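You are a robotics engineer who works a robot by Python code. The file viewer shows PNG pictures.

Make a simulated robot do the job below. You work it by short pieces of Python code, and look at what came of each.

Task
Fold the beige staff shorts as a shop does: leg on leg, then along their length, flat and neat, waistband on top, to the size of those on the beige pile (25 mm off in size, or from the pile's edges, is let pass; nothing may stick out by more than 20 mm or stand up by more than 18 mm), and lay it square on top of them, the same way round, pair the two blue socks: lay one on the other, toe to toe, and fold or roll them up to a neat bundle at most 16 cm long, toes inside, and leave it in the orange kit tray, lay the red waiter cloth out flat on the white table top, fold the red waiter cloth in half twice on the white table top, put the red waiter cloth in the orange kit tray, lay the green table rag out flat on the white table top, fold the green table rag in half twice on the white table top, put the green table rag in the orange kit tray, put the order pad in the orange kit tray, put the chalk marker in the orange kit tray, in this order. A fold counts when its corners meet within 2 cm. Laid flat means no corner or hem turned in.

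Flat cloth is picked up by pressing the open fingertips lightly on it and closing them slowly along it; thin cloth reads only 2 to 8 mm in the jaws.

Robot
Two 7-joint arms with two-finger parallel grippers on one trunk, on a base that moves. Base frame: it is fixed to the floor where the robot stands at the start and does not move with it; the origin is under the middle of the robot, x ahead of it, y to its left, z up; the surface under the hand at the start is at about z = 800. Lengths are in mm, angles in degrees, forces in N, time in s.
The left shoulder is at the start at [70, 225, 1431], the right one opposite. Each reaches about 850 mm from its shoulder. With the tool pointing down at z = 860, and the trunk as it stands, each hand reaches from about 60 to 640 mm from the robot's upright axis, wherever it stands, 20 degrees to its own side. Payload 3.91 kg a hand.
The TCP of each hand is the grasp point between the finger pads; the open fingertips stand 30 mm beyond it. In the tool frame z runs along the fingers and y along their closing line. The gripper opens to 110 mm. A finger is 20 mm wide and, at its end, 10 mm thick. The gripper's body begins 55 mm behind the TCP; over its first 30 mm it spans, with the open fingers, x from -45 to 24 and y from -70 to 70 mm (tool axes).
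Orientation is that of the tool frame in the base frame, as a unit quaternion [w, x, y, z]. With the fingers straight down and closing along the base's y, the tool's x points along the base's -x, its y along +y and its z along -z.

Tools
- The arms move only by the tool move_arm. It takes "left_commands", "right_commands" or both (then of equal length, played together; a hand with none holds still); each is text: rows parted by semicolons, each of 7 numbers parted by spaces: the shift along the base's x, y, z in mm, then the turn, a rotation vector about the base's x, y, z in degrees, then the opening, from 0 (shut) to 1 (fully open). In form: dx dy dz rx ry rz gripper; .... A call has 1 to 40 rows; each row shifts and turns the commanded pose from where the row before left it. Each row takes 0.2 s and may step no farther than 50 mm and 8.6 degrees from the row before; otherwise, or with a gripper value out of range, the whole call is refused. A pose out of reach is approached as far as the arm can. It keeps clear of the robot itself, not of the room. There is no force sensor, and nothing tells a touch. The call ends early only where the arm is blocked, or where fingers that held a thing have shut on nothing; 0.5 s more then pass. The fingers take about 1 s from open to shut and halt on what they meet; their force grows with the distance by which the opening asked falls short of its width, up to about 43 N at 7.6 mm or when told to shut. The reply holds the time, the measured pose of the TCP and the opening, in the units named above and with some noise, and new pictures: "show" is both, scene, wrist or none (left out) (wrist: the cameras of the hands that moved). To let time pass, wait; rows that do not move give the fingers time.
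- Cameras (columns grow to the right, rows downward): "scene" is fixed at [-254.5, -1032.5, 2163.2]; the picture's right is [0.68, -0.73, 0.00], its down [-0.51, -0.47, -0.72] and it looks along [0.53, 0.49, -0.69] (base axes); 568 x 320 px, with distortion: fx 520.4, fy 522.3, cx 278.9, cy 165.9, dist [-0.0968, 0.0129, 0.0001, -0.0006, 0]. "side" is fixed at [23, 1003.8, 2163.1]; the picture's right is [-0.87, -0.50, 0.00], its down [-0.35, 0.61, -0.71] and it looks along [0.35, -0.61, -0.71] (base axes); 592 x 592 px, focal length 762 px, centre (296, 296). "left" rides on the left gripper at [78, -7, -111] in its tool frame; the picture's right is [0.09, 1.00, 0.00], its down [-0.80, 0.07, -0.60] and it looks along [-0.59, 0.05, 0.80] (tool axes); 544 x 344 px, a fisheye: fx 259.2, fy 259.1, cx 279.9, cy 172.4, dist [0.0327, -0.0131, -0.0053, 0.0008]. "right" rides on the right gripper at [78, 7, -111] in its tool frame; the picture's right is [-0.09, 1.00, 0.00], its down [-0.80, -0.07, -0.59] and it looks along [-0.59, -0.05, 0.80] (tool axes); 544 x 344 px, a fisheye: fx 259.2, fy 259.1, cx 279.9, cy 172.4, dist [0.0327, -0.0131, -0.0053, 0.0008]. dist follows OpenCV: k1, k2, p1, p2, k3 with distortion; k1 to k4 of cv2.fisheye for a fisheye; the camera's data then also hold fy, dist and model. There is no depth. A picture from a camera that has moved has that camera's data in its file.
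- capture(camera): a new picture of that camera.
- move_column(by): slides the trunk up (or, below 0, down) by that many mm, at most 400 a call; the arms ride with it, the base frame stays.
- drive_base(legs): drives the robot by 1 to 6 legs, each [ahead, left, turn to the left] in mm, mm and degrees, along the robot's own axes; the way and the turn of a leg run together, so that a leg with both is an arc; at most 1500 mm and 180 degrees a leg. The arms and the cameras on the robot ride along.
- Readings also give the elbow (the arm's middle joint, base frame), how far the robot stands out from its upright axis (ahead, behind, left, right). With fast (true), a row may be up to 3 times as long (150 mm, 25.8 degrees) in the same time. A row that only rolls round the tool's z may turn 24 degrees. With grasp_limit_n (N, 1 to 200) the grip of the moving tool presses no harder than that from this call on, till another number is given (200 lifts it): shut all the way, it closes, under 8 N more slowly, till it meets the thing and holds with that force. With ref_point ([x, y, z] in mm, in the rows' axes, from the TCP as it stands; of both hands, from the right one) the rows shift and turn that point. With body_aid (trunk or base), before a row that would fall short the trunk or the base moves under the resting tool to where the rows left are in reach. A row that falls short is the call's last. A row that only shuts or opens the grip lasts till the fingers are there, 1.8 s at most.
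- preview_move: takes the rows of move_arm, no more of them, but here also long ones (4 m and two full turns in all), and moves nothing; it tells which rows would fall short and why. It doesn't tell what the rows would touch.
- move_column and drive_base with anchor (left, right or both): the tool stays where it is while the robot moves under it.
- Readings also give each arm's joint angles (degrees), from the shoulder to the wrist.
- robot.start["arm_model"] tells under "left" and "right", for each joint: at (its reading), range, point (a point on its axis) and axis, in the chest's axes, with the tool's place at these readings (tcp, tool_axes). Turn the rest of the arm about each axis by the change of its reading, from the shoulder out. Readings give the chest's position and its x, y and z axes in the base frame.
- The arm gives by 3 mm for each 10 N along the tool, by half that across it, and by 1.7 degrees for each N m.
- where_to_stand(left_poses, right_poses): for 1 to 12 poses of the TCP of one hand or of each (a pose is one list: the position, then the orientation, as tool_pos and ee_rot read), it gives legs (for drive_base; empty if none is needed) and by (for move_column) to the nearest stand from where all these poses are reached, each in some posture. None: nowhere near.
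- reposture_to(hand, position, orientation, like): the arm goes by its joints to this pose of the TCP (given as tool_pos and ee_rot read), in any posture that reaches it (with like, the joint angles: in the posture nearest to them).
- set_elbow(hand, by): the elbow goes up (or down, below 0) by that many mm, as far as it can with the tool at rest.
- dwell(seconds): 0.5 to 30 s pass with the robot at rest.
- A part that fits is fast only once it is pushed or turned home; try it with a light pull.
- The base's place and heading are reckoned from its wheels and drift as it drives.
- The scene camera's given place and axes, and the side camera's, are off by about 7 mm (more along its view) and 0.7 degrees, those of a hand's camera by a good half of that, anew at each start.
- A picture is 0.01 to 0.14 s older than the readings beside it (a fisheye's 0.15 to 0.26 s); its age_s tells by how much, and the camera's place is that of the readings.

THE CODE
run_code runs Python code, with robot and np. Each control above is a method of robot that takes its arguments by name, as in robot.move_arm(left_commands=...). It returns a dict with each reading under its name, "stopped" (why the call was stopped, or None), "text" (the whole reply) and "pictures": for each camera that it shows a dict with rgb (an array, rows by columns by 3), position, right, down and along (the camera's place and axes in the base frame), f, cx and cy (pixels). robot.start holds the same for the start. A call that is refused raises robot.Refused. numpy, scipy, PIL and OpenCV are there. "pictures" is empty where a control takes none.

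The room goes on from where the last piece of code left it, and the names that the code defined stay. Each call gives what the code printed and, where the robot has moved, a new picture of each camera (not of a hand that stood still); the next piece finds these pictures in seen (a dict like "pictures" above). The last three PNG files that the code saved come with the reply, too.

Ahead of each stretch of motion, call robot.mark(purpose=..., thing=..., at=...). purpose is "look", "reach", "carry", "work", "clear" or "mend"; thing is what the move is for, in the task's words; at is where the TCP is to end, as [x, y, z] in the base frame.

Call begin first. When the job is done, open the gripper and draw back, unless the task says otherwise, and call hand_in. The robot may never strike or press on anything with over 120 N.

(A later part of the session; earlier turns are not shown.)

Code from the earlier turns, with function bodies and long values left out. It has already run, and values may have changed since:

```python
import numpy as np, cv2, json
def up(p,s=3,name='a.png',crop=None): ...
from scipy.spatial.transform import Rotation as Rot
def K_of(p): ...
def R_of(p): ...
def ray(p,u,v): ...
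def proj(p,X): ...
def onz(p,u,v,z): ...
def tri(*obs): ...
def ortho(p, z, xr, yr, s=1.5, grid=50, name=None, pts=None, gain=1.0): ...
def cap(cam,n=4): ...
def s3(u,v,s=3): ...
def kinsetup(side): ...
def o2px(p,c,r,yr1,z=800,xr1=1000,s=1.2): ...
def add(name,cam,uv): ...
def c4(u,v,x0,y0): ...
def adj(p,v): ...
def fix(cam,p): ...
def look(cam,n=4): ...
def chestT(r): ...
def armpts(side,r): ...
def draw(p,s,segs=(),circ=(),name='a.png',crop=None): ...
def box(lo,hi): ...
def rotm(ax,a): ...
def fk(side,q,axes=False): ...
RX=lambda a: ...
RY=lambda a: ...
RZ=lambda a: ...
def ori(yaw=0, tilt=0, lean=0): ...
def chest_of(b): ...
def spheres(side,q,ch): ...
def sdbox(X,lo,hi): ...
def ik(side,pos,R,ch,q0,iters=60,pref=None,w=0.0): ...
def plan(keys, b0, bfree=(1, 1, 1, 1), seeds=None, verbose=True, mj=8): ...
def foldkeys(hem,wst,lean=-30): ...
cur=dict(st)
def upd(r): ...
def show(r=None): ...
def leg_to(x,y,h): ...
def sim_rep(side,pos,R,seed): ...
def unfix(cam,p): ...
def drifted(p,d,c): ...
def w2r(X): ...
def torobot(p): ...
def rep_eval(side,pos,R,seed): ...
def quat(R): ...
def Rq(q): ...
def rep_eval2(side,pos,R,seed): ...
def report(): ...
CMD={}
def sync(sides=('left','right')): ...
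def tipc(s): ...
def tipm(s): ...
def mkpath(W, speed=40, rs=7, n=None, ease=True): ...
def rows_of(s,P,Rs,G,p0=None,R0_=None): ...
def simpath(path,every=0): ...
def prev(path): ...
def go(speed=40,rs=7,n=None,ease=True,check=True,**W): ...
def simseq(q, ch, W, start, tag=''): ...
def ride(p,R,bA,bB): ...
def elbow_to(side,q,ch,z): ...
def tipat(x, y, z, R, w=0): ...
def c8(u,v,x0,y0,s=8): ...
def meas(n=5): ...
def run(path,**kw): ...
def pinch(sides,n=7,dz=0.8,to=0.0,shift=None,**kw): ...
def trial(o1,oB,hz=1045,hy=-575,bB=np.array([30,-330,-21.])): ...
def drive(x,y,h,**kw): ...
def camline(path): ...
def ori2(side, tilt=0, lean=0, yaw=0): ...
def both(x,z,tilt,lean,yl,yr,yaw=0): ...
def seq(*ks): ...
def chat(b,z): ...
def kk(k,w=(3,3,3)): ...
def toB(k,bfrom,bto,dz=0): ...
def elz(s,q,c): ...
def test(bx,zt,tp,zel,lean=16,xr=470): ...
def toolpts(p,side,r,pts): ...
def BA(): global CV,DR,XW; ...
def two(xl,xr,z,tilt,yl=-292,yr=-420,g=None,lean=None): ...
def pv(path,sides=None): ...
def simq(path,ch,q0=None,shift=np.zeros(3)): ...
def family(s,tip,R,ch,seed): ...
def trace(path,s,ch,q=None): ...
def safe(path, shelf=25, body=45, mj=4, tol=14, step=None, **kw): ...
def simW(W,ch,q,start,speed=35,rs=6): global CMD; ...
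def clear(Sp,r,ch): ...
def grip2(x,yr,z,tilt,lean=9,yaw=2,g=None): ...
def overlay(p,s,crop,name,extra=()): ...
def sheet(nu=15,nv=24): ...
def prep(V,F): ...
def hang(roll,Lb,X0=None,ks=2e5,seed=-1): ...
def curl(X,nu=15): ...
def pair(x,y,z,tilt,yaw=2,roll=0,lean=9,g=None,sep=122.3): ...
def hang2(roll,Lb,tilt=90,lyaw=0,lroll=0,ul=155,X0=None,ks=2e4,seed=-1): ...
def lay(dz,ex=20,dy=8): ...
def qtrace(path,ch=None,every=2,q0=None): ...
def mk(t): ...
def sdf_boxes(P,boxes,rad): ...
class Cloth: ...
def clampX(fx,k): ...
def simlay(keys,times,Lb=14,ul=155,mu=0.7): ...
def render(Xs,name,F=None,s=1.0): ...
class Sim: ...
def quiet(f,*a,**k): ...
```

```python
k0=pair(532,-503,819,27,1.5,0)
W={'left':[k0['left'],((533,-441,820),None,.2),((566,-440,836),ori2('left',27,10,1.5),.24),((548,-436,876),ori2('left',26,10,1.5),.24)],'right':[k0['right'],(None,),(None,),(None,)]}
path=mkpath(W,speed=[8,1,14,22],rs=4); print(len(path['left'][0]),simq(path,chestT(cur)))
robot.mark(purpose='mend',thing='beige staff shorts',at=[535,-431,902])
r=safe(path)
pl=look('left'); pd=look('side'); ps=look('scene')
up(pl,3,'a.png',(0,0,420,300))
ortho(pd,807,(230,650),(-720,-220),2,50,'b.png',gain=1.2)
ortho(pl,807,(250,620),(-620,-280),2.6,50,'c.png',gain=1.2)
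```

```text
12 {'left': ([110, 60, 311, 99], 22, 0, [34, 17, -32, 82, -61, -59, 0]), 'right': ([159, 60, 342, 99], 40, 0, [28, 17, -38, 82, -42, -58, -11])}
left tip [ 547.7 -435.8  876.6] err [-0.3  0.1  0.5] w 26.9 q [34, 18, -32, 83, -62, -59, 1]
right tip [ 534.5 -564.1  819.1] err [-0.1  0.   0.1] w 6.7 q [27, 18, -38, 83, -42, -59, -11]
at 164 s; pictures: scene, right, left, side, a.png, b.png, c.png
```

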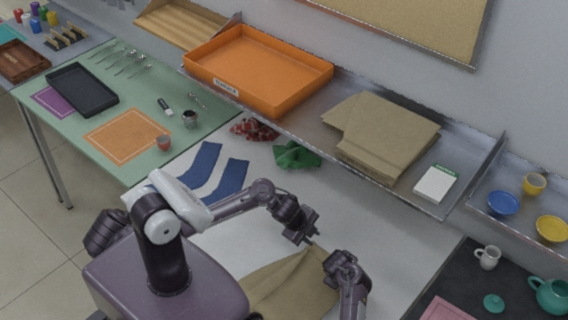

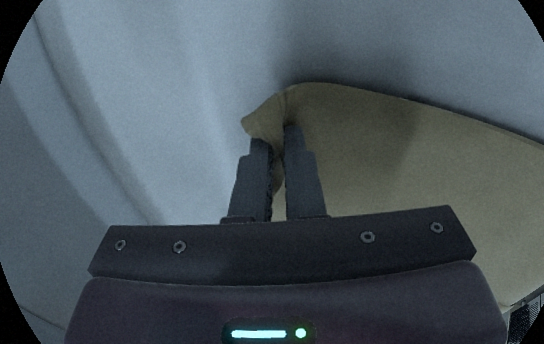

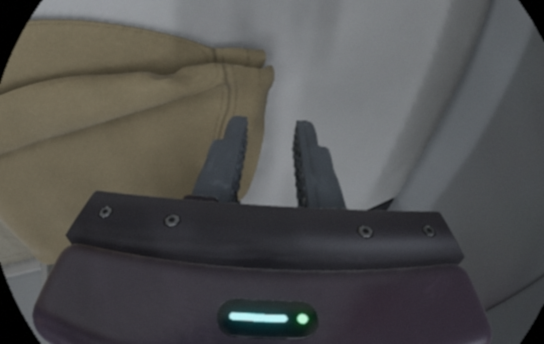

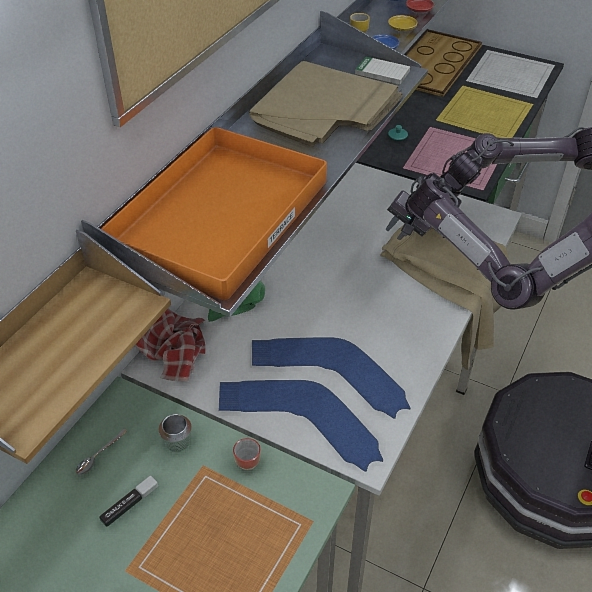

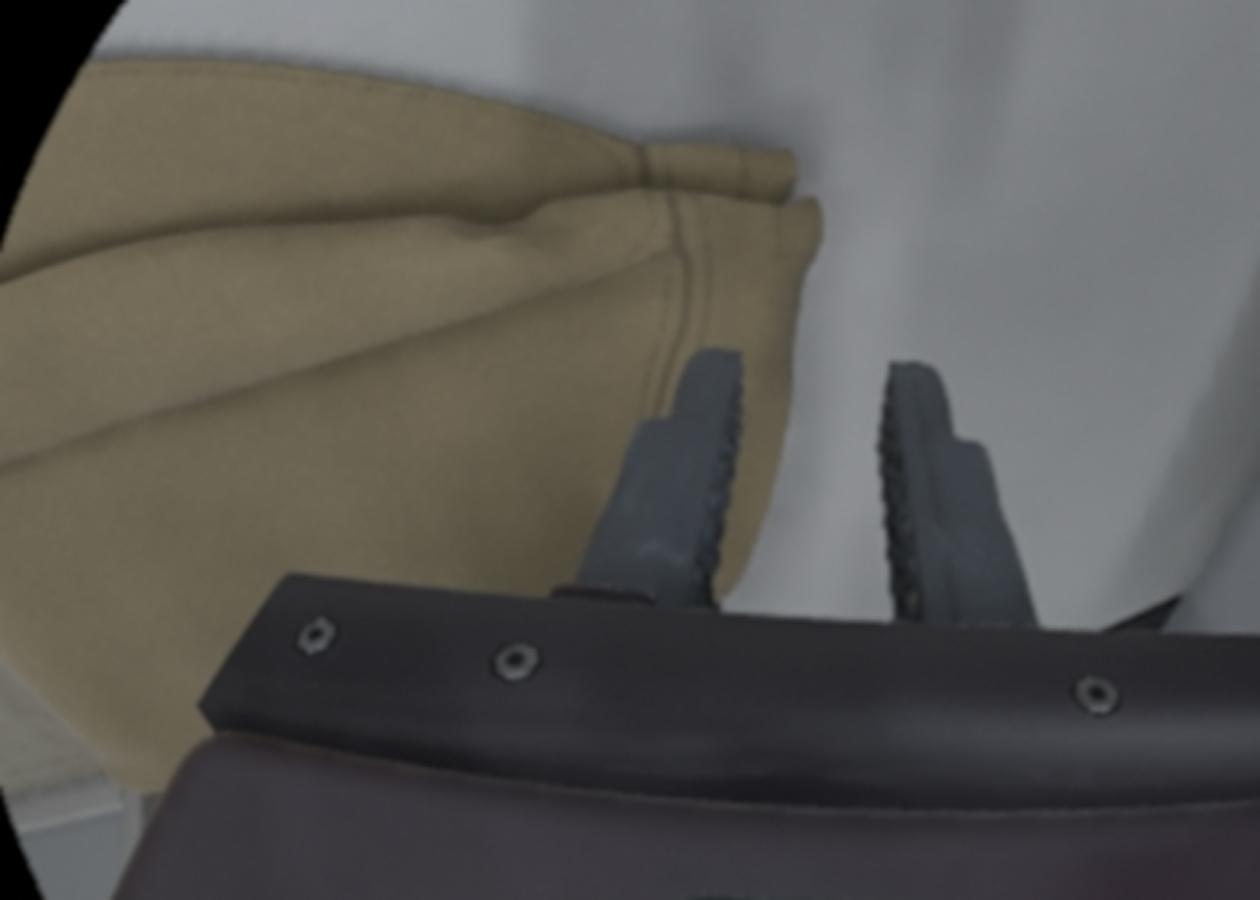

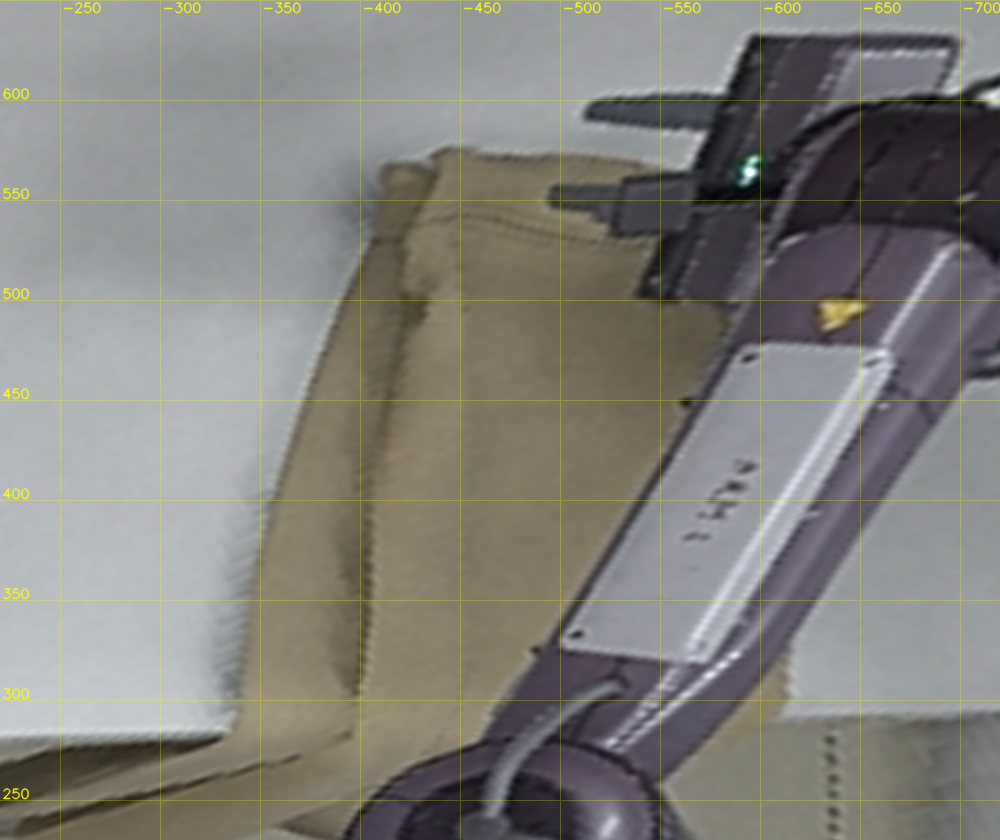

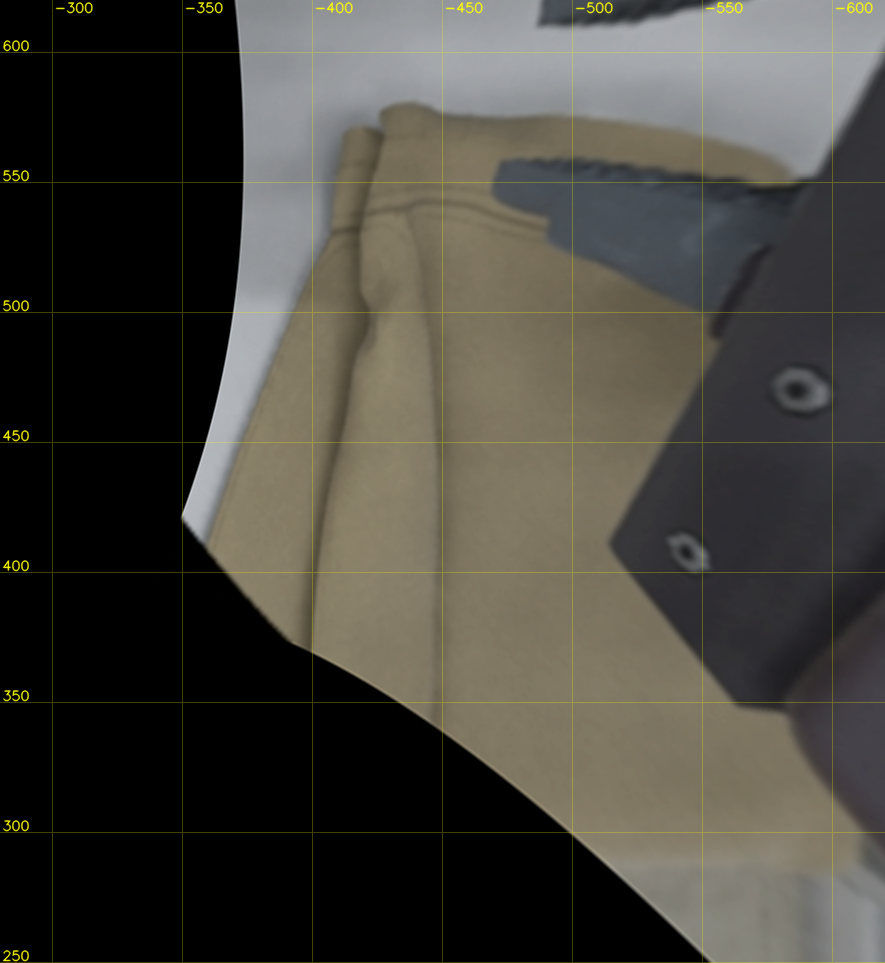

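```python
def corners(R,g):
    w=110*g/2
    return np.array([R@np.array([x,sg*y,0]) for sg in(1,-1) for x in(-10,10) for y in(w,w+10)])
def low(x,y,z,R,g):
    # waypoint whose lowest fingertip corner is at height z
    return ((x,y,z-corners(R,g)[:,2].min()),R,g)
Rs=ori2('left',17,-4,1.5)
W={'left':[((480,-455,850),ori2('left',21,3,1.5),.05),low(425,-474,815,Rs,0),low(412,-468,806.8,Rs,0),low(400,-420,806.8,Rs,0),low(385,-362,807,Rs,0),low(375,-335,812,Rs,0),((385,-335,865),ori2('left',20,5,1.5),0)]}
m=Sim()
for i in range(len(W['left'])): m.arms({'left':[W['left'][i]]})
```

```text
l [480, -455, 850] ([120, 99, 339, 99], 12, 0, [28, 12, -32, 87, -72, -73, 13]) elb [162, -240, 1026] gap 43
 l [425, -474, 819] ([162, 74, 393, 72], 6, 0, [22, 5, -33, 86, -77, -87, 20]) elb [137, -277, 1007] gap 10
 l [412, -468, 810] ([197, 66, 434, 74], 6, 0, [20, 7, -35, 88, -77, -85, 21]) elb [127, -267, 1004] gap 8
 l [400, -420, 810] ([209, 66, 446, 82], 1, 0, [15, 12, -28, 94, -82, -84, 21]) elb [102, -240, 998] gap 63
 l [385, -362, 811] ([220, 66, 458, 95], 0, 0, [9, 17, -20, 101, -84, -80, 17]) elb [71, -213, 997] gap 118
 l [375, -335, 816] ([242, 68, 473, 99], 0, 0, [3, 15, -11, 105, -84, -82, 8]) elb [43, -221, 989] gap 147
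 l [385, -335, 865] ([218, 81, 477, 7], 0, 0, [-2, -15, 19, 113, -84, -92, -29]) elb [20, -367, 987] gap 178
at 164 s; pictures: none, as the robot has not moved
```

```python
Rs=ori2('left',29,4,1.5); Rs2=ori2('left',29,0,1.5)
W={'left':[((480,-455,850),ori2('left',28,7,1.5),.05),low(425,-472,815,Rs,0),low(412,-466,806.6,Rs,0),low(400,-420,806.6,Rs2,0),low(388,-362,807,Rs2,0),low(380,-335,812,Rs2,0),((392,-335,865),ori2('left',32,5,1.5),0)]}
m=Sim()
for i in range(len(W['left'])): m.arms({'left':[W['left'][i]]})
```

```text
l [480, -455, 850] ([121, 90, 342, 99], 24, 0, [25, 22, -40, 96, -52, -65, 4]) elb [140, -192, 1029] gap 52
 l [425, -472, 820] ([183, 59, 411, 99], 34, 0, [23, 27, -54, 102, -38, -69, 4]) elb [124, -171, 1031] gap 29
 l [412, -466, 812] ([236, 51, 460, 99], 40, 0, [23, 30, -57, 104, -35, -68, 5]) elb [121, -157, 1036] gap 37
 l [400, -420, 811] ([249, 50, 473, 99], 36, 0, [20, 35, -55, 108, -37, -70, 6]) elb [103, -134, 1043] gap 72
 l [388, -362, 812] ([257, 50, 483, 99], 30, 0, [16, 46, -51, 113, -37, -63, 7]) elb [77, -89, 1071] gap 135
 l [380, -335, 817] ([265, 52, 495, 99], 28, 0, [14, 51, -49, 116, -38, -60, 8]) elb [65, -70, 1087] gap 160
 l [392, -335, 865] ([235, 70, 496, 99], 22, 0, [14, 55, -42, 122, -45, -54, 13]) elb [62, -56, 1105] gap 178
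at 164 s; pictures: none, as the robot has not moved
```

```python
Rs=ori2('left',28,6,1.5); Rs2=ori2('left',27,2,1.5)
W={'left':[((480,-452,850),ori2('left',27,8,1.5),.05),low(425,-470,815,Rs,0),low(412,-466,806.6,Rs,0),low(402,-420,806.6,Rs2,0),low(390,-362,807,Rs2,0),low(382,-335,812,Rs2,0),((400,-345,868),ori2('left',26,6,1.5),0)]}
path=mkpath(W,speed=[35,30,8,13,15,15,25],rs=5); print(len(path['left'][0]),simq(path,chestT(cur)))
robot.mark(purpose='mend',thing='beige staff shorts',at=[387,-342,895])
r=safe(path)
pl=look('left'); pd=look('side'); ps=look('scene')
up(pd,5,'a.png',(370,210,530,380))
ortho(pd,807,(230,650),(-720,-220),2,50,'b.png',gain=1.2)
ortho(pl,807,(250,620),(-620,-280),2.6,50,'c.png',gain=1.2)
```

```text
20 {'left': ([124, 53, 345, 99], 15, 0, [15, 43, -31, 116, -68, -54, 21])}
left tip [ 399.4 -344.4  868.4] err [-0.7  0.6  0.4] w 0.0 q [15, 44, -31, 117, -68, -54, 22]
at 169 s; pictures: scene, left, side, a.png, b.png, c.png
```

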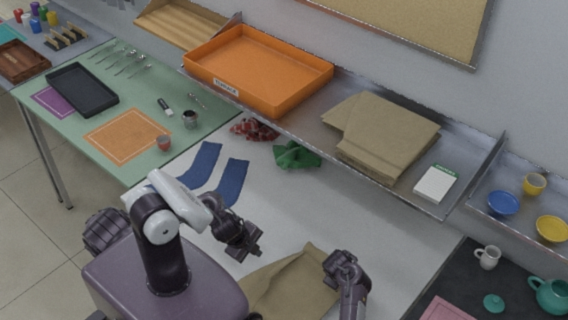

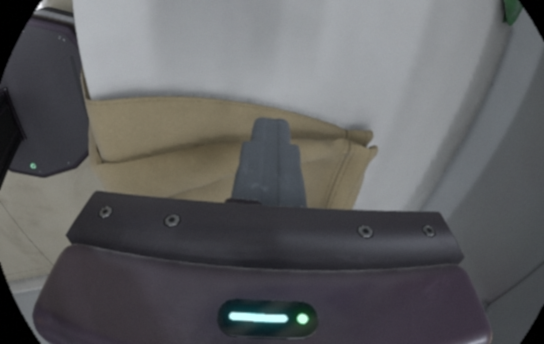

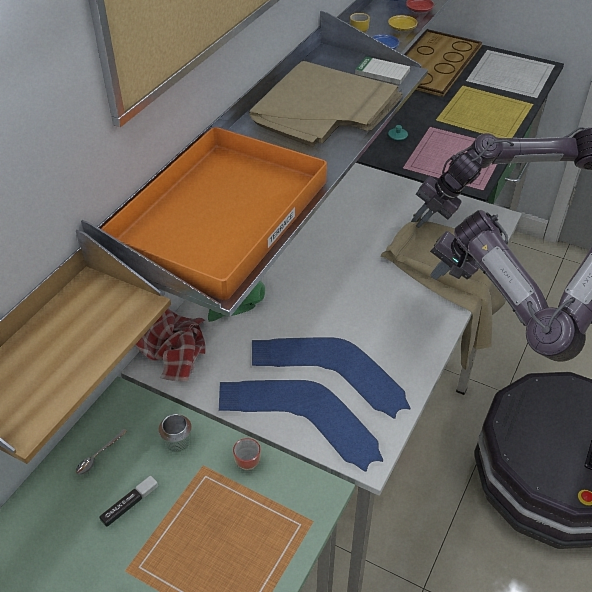

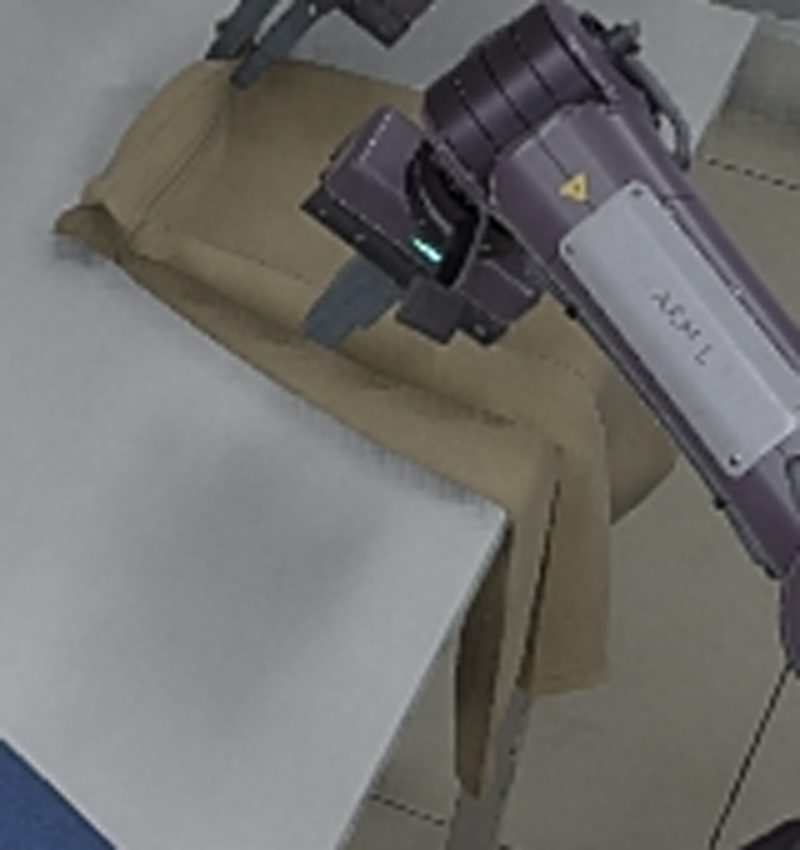

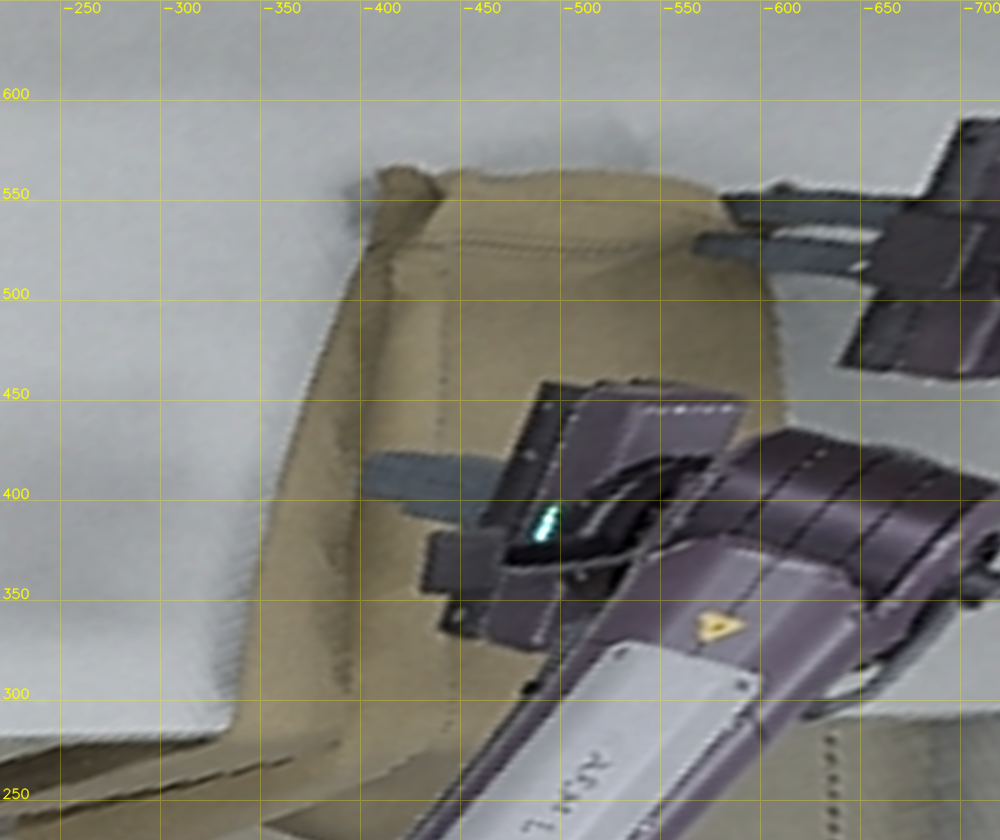

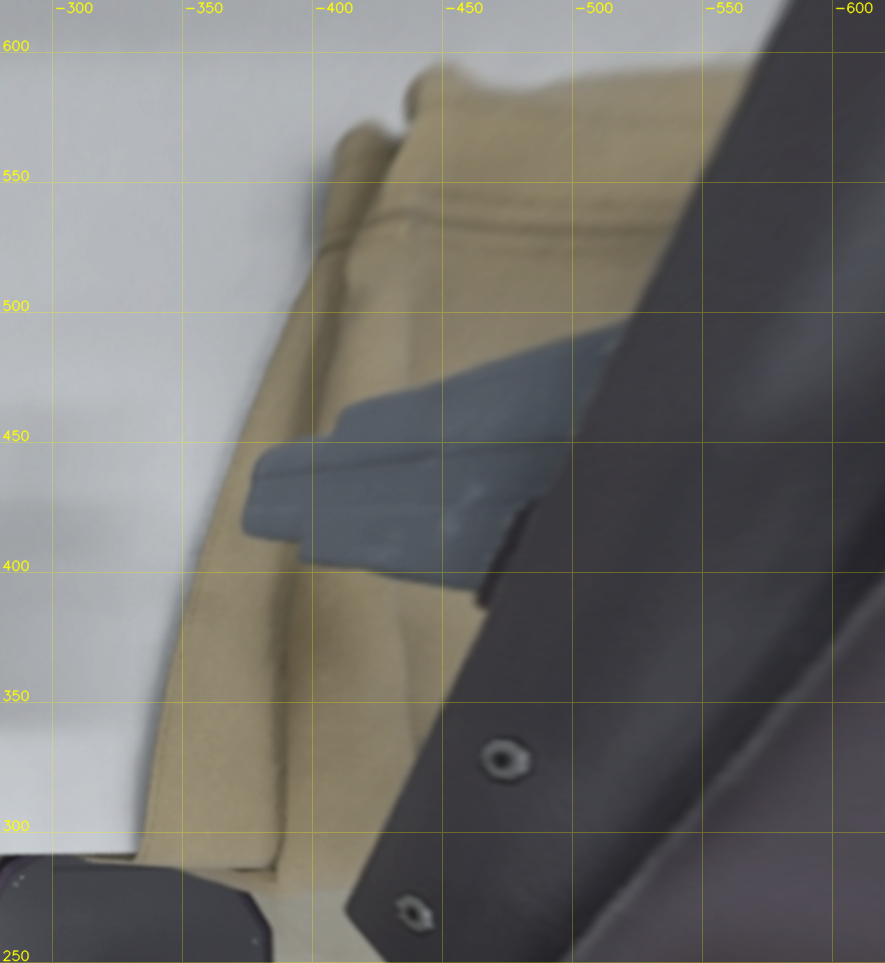

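```python
pd=look('side',6)
for nm,(u,v) in dict(fold_top=(555,450),edge_top=(600,400),fold_hem=(522,688),corner=(606,685),edge_mid=(607,520),low_corner=(475,795)).items():
    o,d=ray(pd,370+u/5,210+v/5)
    print(nm,[ (o+d*(y-o[1])/d[1]).round().astype(int).tolist() for y in (-335,-390,-420,-440)])
Rp=ori2('left',33,6,1.5)
W={'left':[((300,-430,860),Rp,0),((258,-462,800),Rp,0),((268,-460,752),Rp,0),((271,-420,750),Rp,0),((271,-345,760),Rp,0),((273,-355,800),Rp,0),low(288,-360,810,Rp,0),low(420,-378,809,Rp,0),low(500,-405,809,Rp,0)]}
m=Sim()
for i in range(len(W['left'])): m.arms({'left':[W['left'][i]]})
```

```text
fold_top [[269, -335, 856], [279, -390, 802], [284, -420, 773], [288, -440, 753]]
edge_top [[254, -335, 897], [263, -390, 845], [269, -420, 816], [272, -440, 797]]
fold_hem [[256, -335, 689], [265, -390, 628], [271, -420, 595], [274, -440, 573]]
corner [[216, -335, 714], [224, -390, 654], [228, -420, 622], [231, -440, 600]]
edge_mid [[237, -335, 824], [245, -390, 769], [250, -420, 739], [253, -440, 718]]
low_corner [[266, -335, 597], [276, -390, 533], [281, -420, 498], [285, -440, 474]]
 l [300, -430, 860] ([227, 99, 488, 79], 12, 0, [26, 53, -78, 131, -10, -72, 3]) elb [93, -65, 1104] gap 149
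 l [258, -462, 800] ([333, 88, 598, 57], 14, 0, [51, 39, -121, 123, 18, -74, 6]) elb [188, -115, 1118] gap 155
 l [268, -460, 752] ([348, 40, 622, 67], 24, 0, [48, 36, -122, 113, 18, -68, 8]) elb [186, -128, 1102] gap 152
 l [271, -420, 750] ([350, 37, 619, 92], 20, 0, [52, 42, -127, 115, 21, -63, 7]) elb [181, -102, 1126] gap 171
 l [271, -345, 760] ([358, 39, 619, 99], 12, 0, [59, 55, -135, 120, 25, -53, 2]) elb [153, -54, 1172] gap 219
 l [273, -355, 800] ([372, 59, 617, 91], 12, 0, [62, 59, -133, 127, 20, -57, 3]) elb [143, -42, 1189] gap 213
 l [288, -360, 816] ([351, 85, 602, 91], 15, 0, [63, 60, -127, 129, 8, -58, 10]) elb [143, -40, 1194] gap 198
 l [420, -378, 815] ([246, 47, 470, 99], 16, 0, [64, 49, -105, 110, -27, -47, 33]) elb [191, -77, 1182] gap 121
 l [500, -405, 815] ([194, 47, 390, 99], 36, 0, [66, 38, -100, 94, -34, -40, 35]) elb [230, -120, 1175] gap 93
at 169 s; pictures: none, as the robot has not moved
```

```python
for t,ln in ((20,6),(25,6),(25,15),(15,10)):
    print('---',t,ln)
    Rp=ori2('left',t,ln,1.5); Rq_=ori2('left',32,ln,1.5)
    m=Sim()
    m.arms({'left':[((310,-425,850),Rp,0),((256,-458,795),Rp,0),((266,-456,745),Rp,0)]})
    m.arms({'left':[((270,-420,742),Rp,0),((270,-345,755),Rp,0),((272,-355,800),Rp,0),low(288,-360,810,Rp,0)]})
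    m.arms({'left':[low(420,-378,809,Rq_,0),low(500,-405,809,Rq_,0)]})
```

```text
--- 20 6
 l [266, -456, 745] ([225, 29, 487, 89], 0, 0, [30, 41, -86, 112, -30, -62, 25]) elb [125, -111, 1072] gap 132
 l [288, -360, 814] ([327, 26, 574, 99], 17, 0, [38, 60, -81, 126, -46, -51, 37]) elb [108, -43, 1149] gap 182
 l [500, -405, 815] ([194, 49, 388, 99], 20, 0, [49, 39, -77, 93, -38, -45, 21]) elb [193, -117, 1122] gap 95
--- 25 6
 l [266, -456, 745] ([227, 30, 489, 76], 13, 0, [37, 42, -100, 113, -11, -64, 18]) elb [144, -106, 1088] gap 142
 l [288, -360, 815] ([335, 27, 585, 99], 15, 0, [47, 63, -96, 128, -29, -54, 29]) elb [113, -34, 1172] gap 189
 l [500, -405, 815] ([193, 49, 388, 99], 18, 0, [56, 39, -87, 93, -37, -43, 27]) elb [209, -117, 1143] gap 97
--- 25 15
 l [266, -456, 745] ([227, 29, 489, 76], 15, 0, [4, 46, -68, 115, 0, -51, -16]) elb [27, -92, 1058] gap 154
 l [288, -360, 817] ([335, 25, 584, 99], 16, 0, [6, 67, -54, 128, -24, -42, 7]) elb [27, -25, 1148] gap 202
 l [500, -405, 816] ([193, 49, 387, 99], 18, 0, [28, 38, -51, 94, -36, -40, -1]) elb [131, -120, 1068] gap 110
--- 15 10
 l [266, -456, 745] ([224, 27, 486, 99], 0, 0, [17, 41, -67, 111, -38, -57, 19]) elb [82, -111, 1053] gap 127
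 l [288, -360, 814] ([315, 25, 563, 99], 19, 0, [22, 59, -58, 123, -56, -44, 33]) elb [76, -45, 1126] gap 186
 l [500, -405, 816] ([193, 49, 388, 99], 22, 0, [35, 38, -60, 94, -36, -45, 6]) elb [155, -121, 1082] gap 97
at 169 s; pictures: none, as the robot has not moved
```

```python
Rp=ori2('left',25,14,1.5)
path=mkpath({'left':[((310,-425,852),Rp,0),((258,-460,795),Rp,0),((267,-458,746),Rp,0)]},speed=[35,30,18],rs=5); print(simq(path,chestT(cur)))
robot.mark(purpose='mend',thing='beige staff shorts',at=[255,-451,772])
r=safe(path)
pl=look('left'); pd=look('side')
up(pd,5,'a.png',(400,230,560,390)); up(pl,2.5,'b.png')
```

```text
{'left': ([227, 30, 490, 74], 15, 0, [8, 45, -70, 114, -1, -53, -14])}
left tip [ 266.4 -457.7  746.8] err [-0.5  0.3  0.8] w 0.0 q [8, 46, -71, 115, 0, -53, -14]
at 172 s; pictures: scene, left, side, a.png, b.png
```

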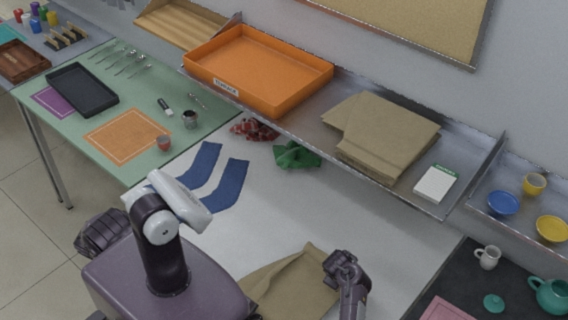

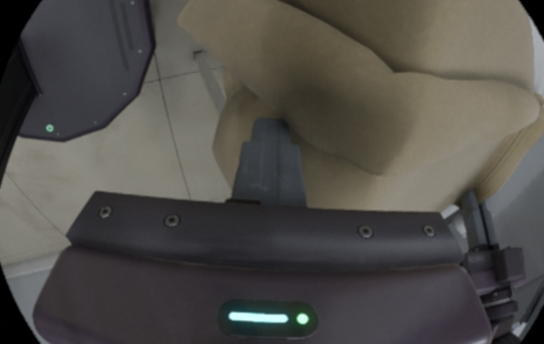

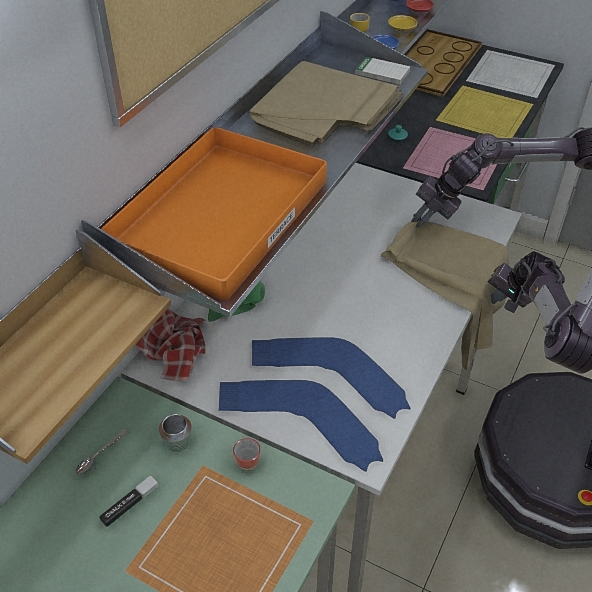

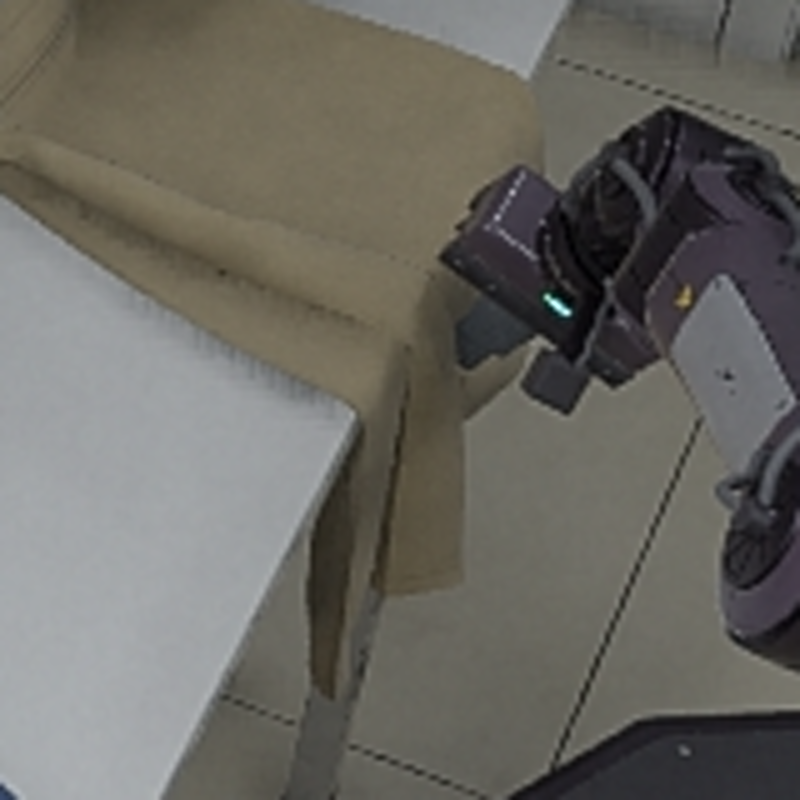

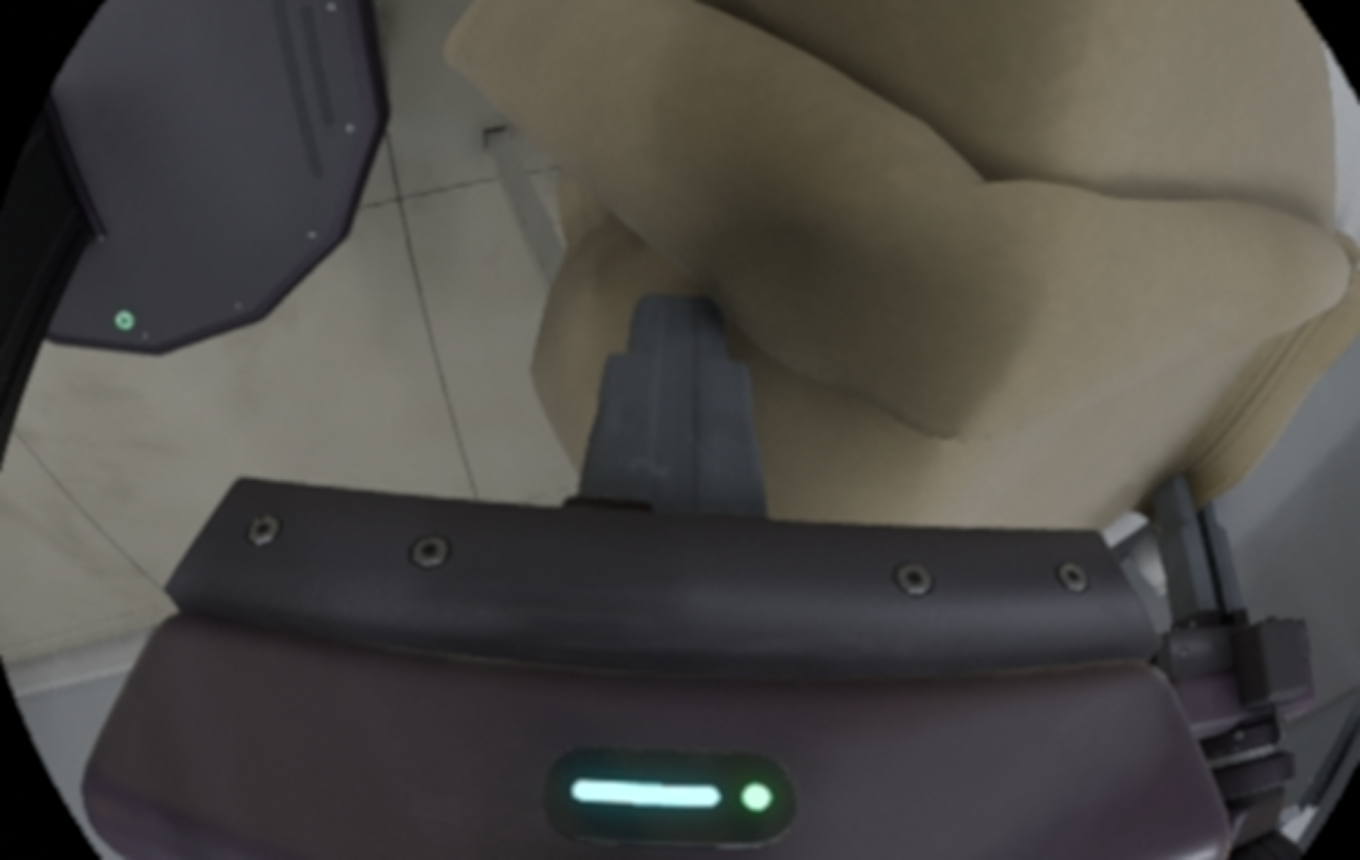

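```python
print(tri((pl,178,22),(pd,493,346.4))); print(tri((pl,380,175),(pd,488,285)))
# edge curve: intersect left-camera rays with the side camera's silhouette plane
o1,d1=ray(pd,491.5,298); _,d2=ray(pd,493,346); nrm=np.cross(d1,d2)
for u,v in ((560,165),(640,235),(715,295),(780,365),(860,395)):
    o,d=ray(pl,u/2.5,v/2.5); t=((o1-o)@nrm)/(d@nrm); print((o+t*d).round())
print(pl['position'], (tipm('left')+corners(Rp,0)).round(0)[[0,1,2,3,5,7]])
overlay(pd,6,(440,260,540,360),'a.png')
```

```text
(array([ 227.9, -428.8,  617.1]), [2.5, 2.5])
(array([ 280. , -431.3,  814.6]), [3.7, 3.7])
[ 247. -429.  716.]
[ 254. -429.  749.]
[ 258. -426.  774.]
[ 263. -430.  789.]
[ 263. -418.  808.]
[ 213.71598274 -359.33140839  848.77760199] [[ 266. -467.  749.]
 [ 275. -467.  753.]
 [ 267. -448.  745.]
 [ 276. -448.  749.]
 [ 257. -468.  745.]
 [ 258. -448.  740.]]
at 172 s; pictures: a.png
```

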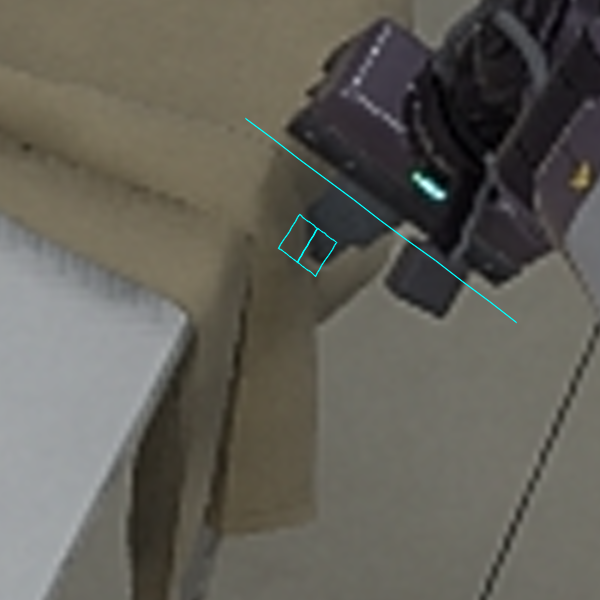

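```python
Rp=ori2('left',26,12,1.5); Rp2=ori2('left',28,8,1.5)
W={'left':[((272,-430,733),Rp,0),((273,-385,732),Rp,0),((272,-350,745),Rp,0),((272,-352,790),Rp,0),low(283,-356,810,Rp2,0),low(320,-361,809,Rp2,0),low(350,-366,809,Rp2,0)]}
path=mkpath(W,speed=[14,16,16,16,12,14,14],rs=5); print(len(path['left'][0]),simq(path,chestT(cur)))
robot.mark(purpose='mend',thing='beige staff shorts',at=[336,-362,842])
r=safe(path)
pl=look('left'); pd=look('side')
up(pd,5,'a.png',(370,210,530,380)); up(pl,2.5,'b.png')
```

```text
19 {'left': ([290, 16, 529, 99], 14, 0, [15, 55, -55, 120, -33, -52, 9])}
left tip [ 348.9 -366.1  815.4] err [-1.   0.1  0.4] w 0.0 q [14, 56, -54, 121, -32, -52, 8]
at 179 s; pictures: scene, left, side, a.png, b.png
```

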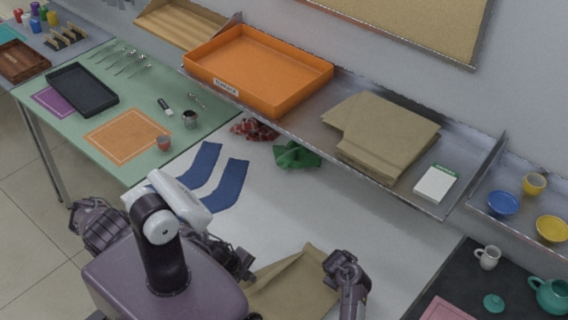

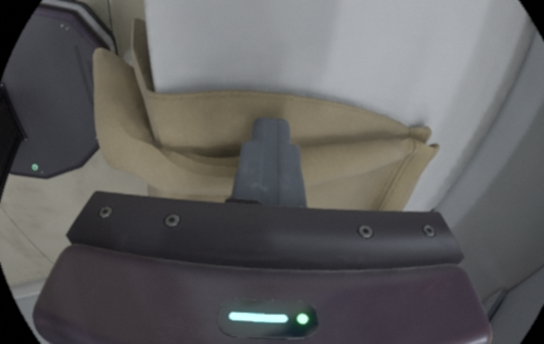

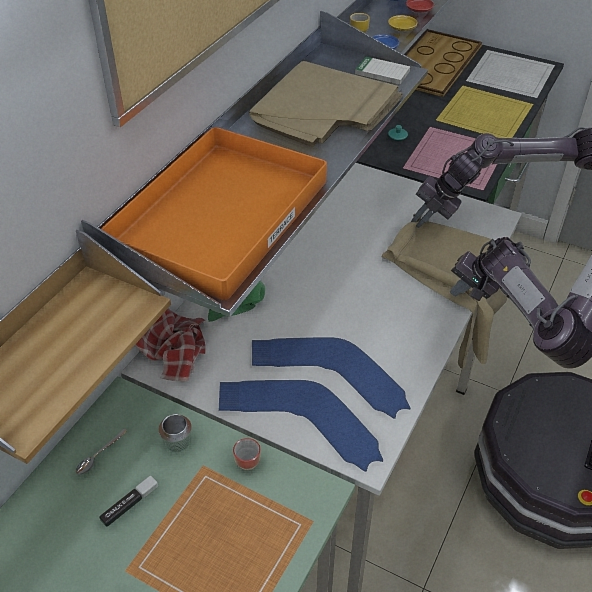

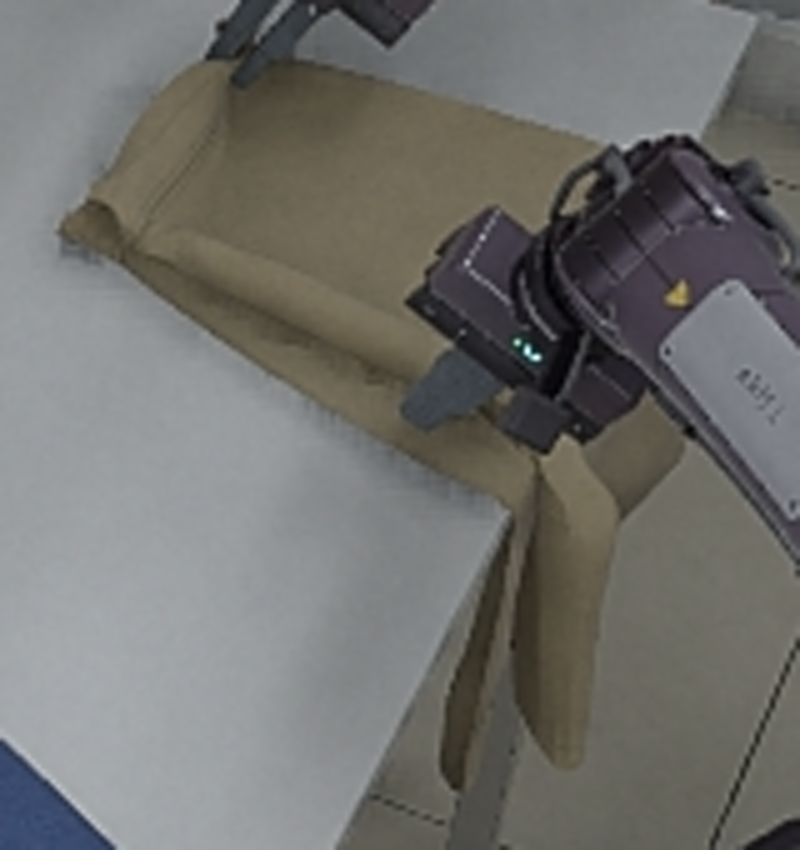

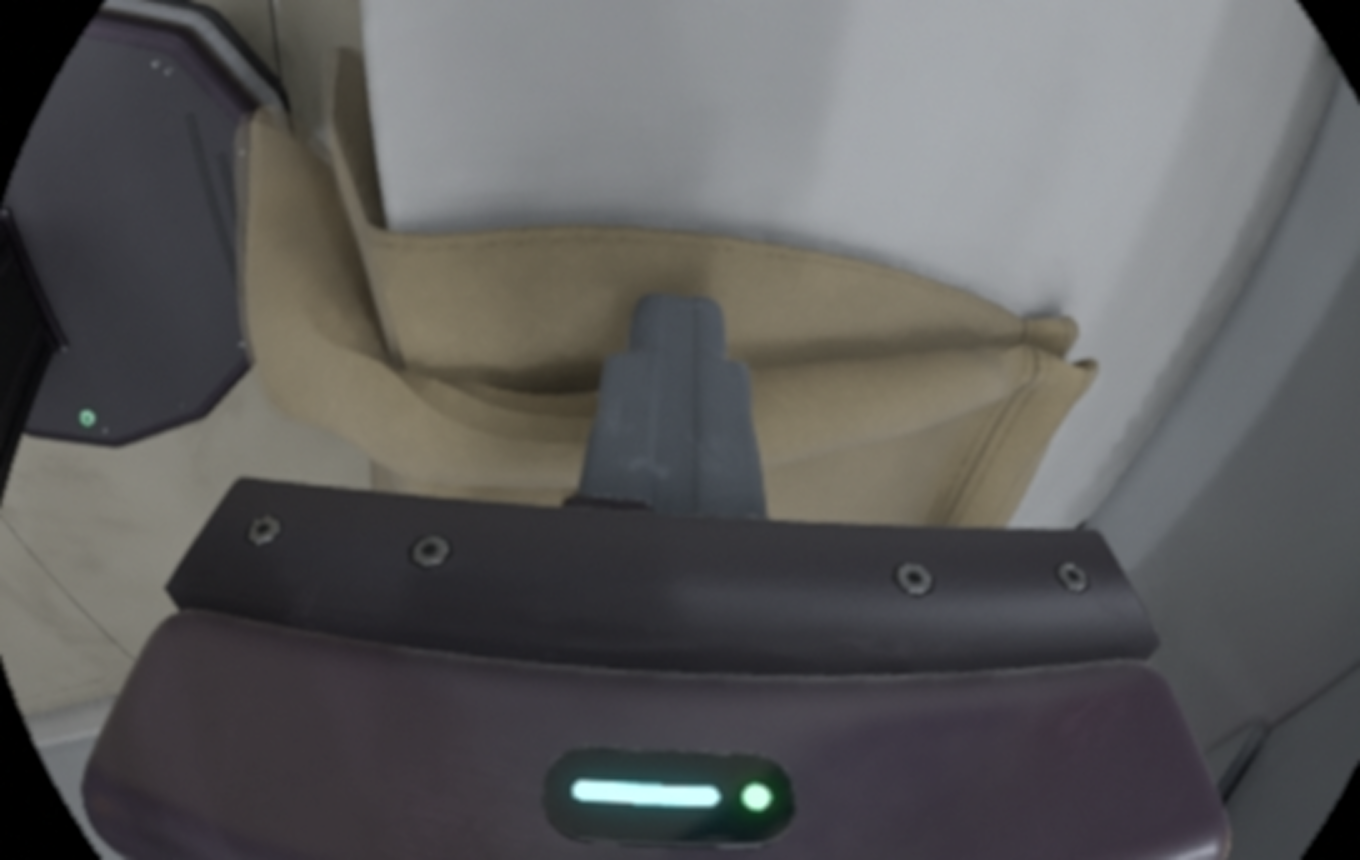

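```python
for t,ln in ((15,0),(22,0),(15,-10),(22,-10),(10,-12)):
    m=Sim(); print(t,ln)
    m.arms({'left':[((340,-362,850),ori2('left',26,8,12),.1),((278,-400,885),ori(0,t,ln),.45)]})
    m.arms({'left':[((268,-405,822),ori(0,t,ln),.45)]})
    m.arms({'left':[((262,-360,850),ori(0,t,ln),0),((284,-335,812),ori(0,t,ln),0)]})
print(Rot.from_matrix(ori(0,15,0)@CMD['left'][1].T).as_rotvec()*57.3)
```

```text
15 0
 l [278, -400, 885] ([276, 71, 531, 98], 0, 7, [65, 43, -91, 129, -84, -40, 172]) elb [215, -100, 1180] gap 152
 l [268, -405, 822] ([300, 98, 605, 99], 0, 4, [58, 40, -96, 122, -76, -50, 166]) elb [209, -113, 1149] gap 150
 l [284, -335, 812] ([303, 86, 601, 99], 5, 0, [57, 57, -96, 123, -60, -46, 144]) elb [152, -51, 1179] gap 184
22 0
 l [278, -400, 885] ([276, 71, 531, 95], 0, 9, [59, 44, -89, 132, -84, -52, 172]) elb [201, -96, 1161] gap 161
 l [268, -405, 822] ([320, 98, 620, 87], 0, 5, [52, 42, -95, 124, -72, -61, 162]) elb [189, -105, 1132] gap 164
 l [284, -335, 812] ([331, 85, 614, 81], 8, 0, [53, 60, -99, 127, -45, -55, 133]) elb [134, -42, 1176] gap 192
15 -10
 l [278, -400, 885] ([275, 71, 531, 97], 0, 0, [34, 50, -58, 132, -84, -44, 154]) elb [127, -73, 1114] gap 165
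 l [268, -405, 822] ([304, 89, 609, 99], 4, 0, [25, 51, -62, 125, -62, -51, 134]) elb [97, -71, 1099] gap 157
 l [284, -335, 812] ([323, 76, 601, 99], 12, 0, [21, 65, -59, 124, -51, -40, 121]) elb [63, -29, 1150] gap 201
22 -10
 l [278, -400, 885] ([276, 71, 531, 94], 0, 0, [10, 44, -37, 134, -84, -60, 140]) elb [59, -94, 1061] gap 172
 l [268, -405, 822] ([335, 89, 622, 91], 9, 0, [2, 52, -48, 129, -39, -61, 104]) elb [24, -68, 1083] gap 173
 l [284, -335, 812] ([366, 75, 614, 88], 9, 0, [-3, 63, -40, 127, -36, -47, 102]) elb [10, -34, 1130] gap 204
10 -12
 l [278, -400, 885] ([274, 71, 531, 99], 0, 0, [38, 51, -60, 129, -82, -36, 152]) elb [136, -70, 1126] gap 158
 l [268, -405, 822] ([288, 86, 593, 99], 4, 0, [30, 52, -64, 123, -66, -43, 137]) elb [110, -67, 1111] gap 157
 l [284, -335, 812] ([301, 75, 591, 99], 14, 0, [27, 64, -61, 121, -57, -33, 125]) elb [78, -32, 1152] gap 196
[-27.31033329  16.06580445  84.77575769]
at 179 s; pictures: none, as the robot has not moved
```

```python
pr=look('right'); ps=look('scene',6); pd=look('side',6)
up(pr,3,'a.png',(200,60,544,344)); up(ps,9,'b.png',(230,235,345,320)); up(pd,10,'c.png',(420,240,520,345))
```

```text
at 179 s; pictures: a.png, b.png, c.png
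```

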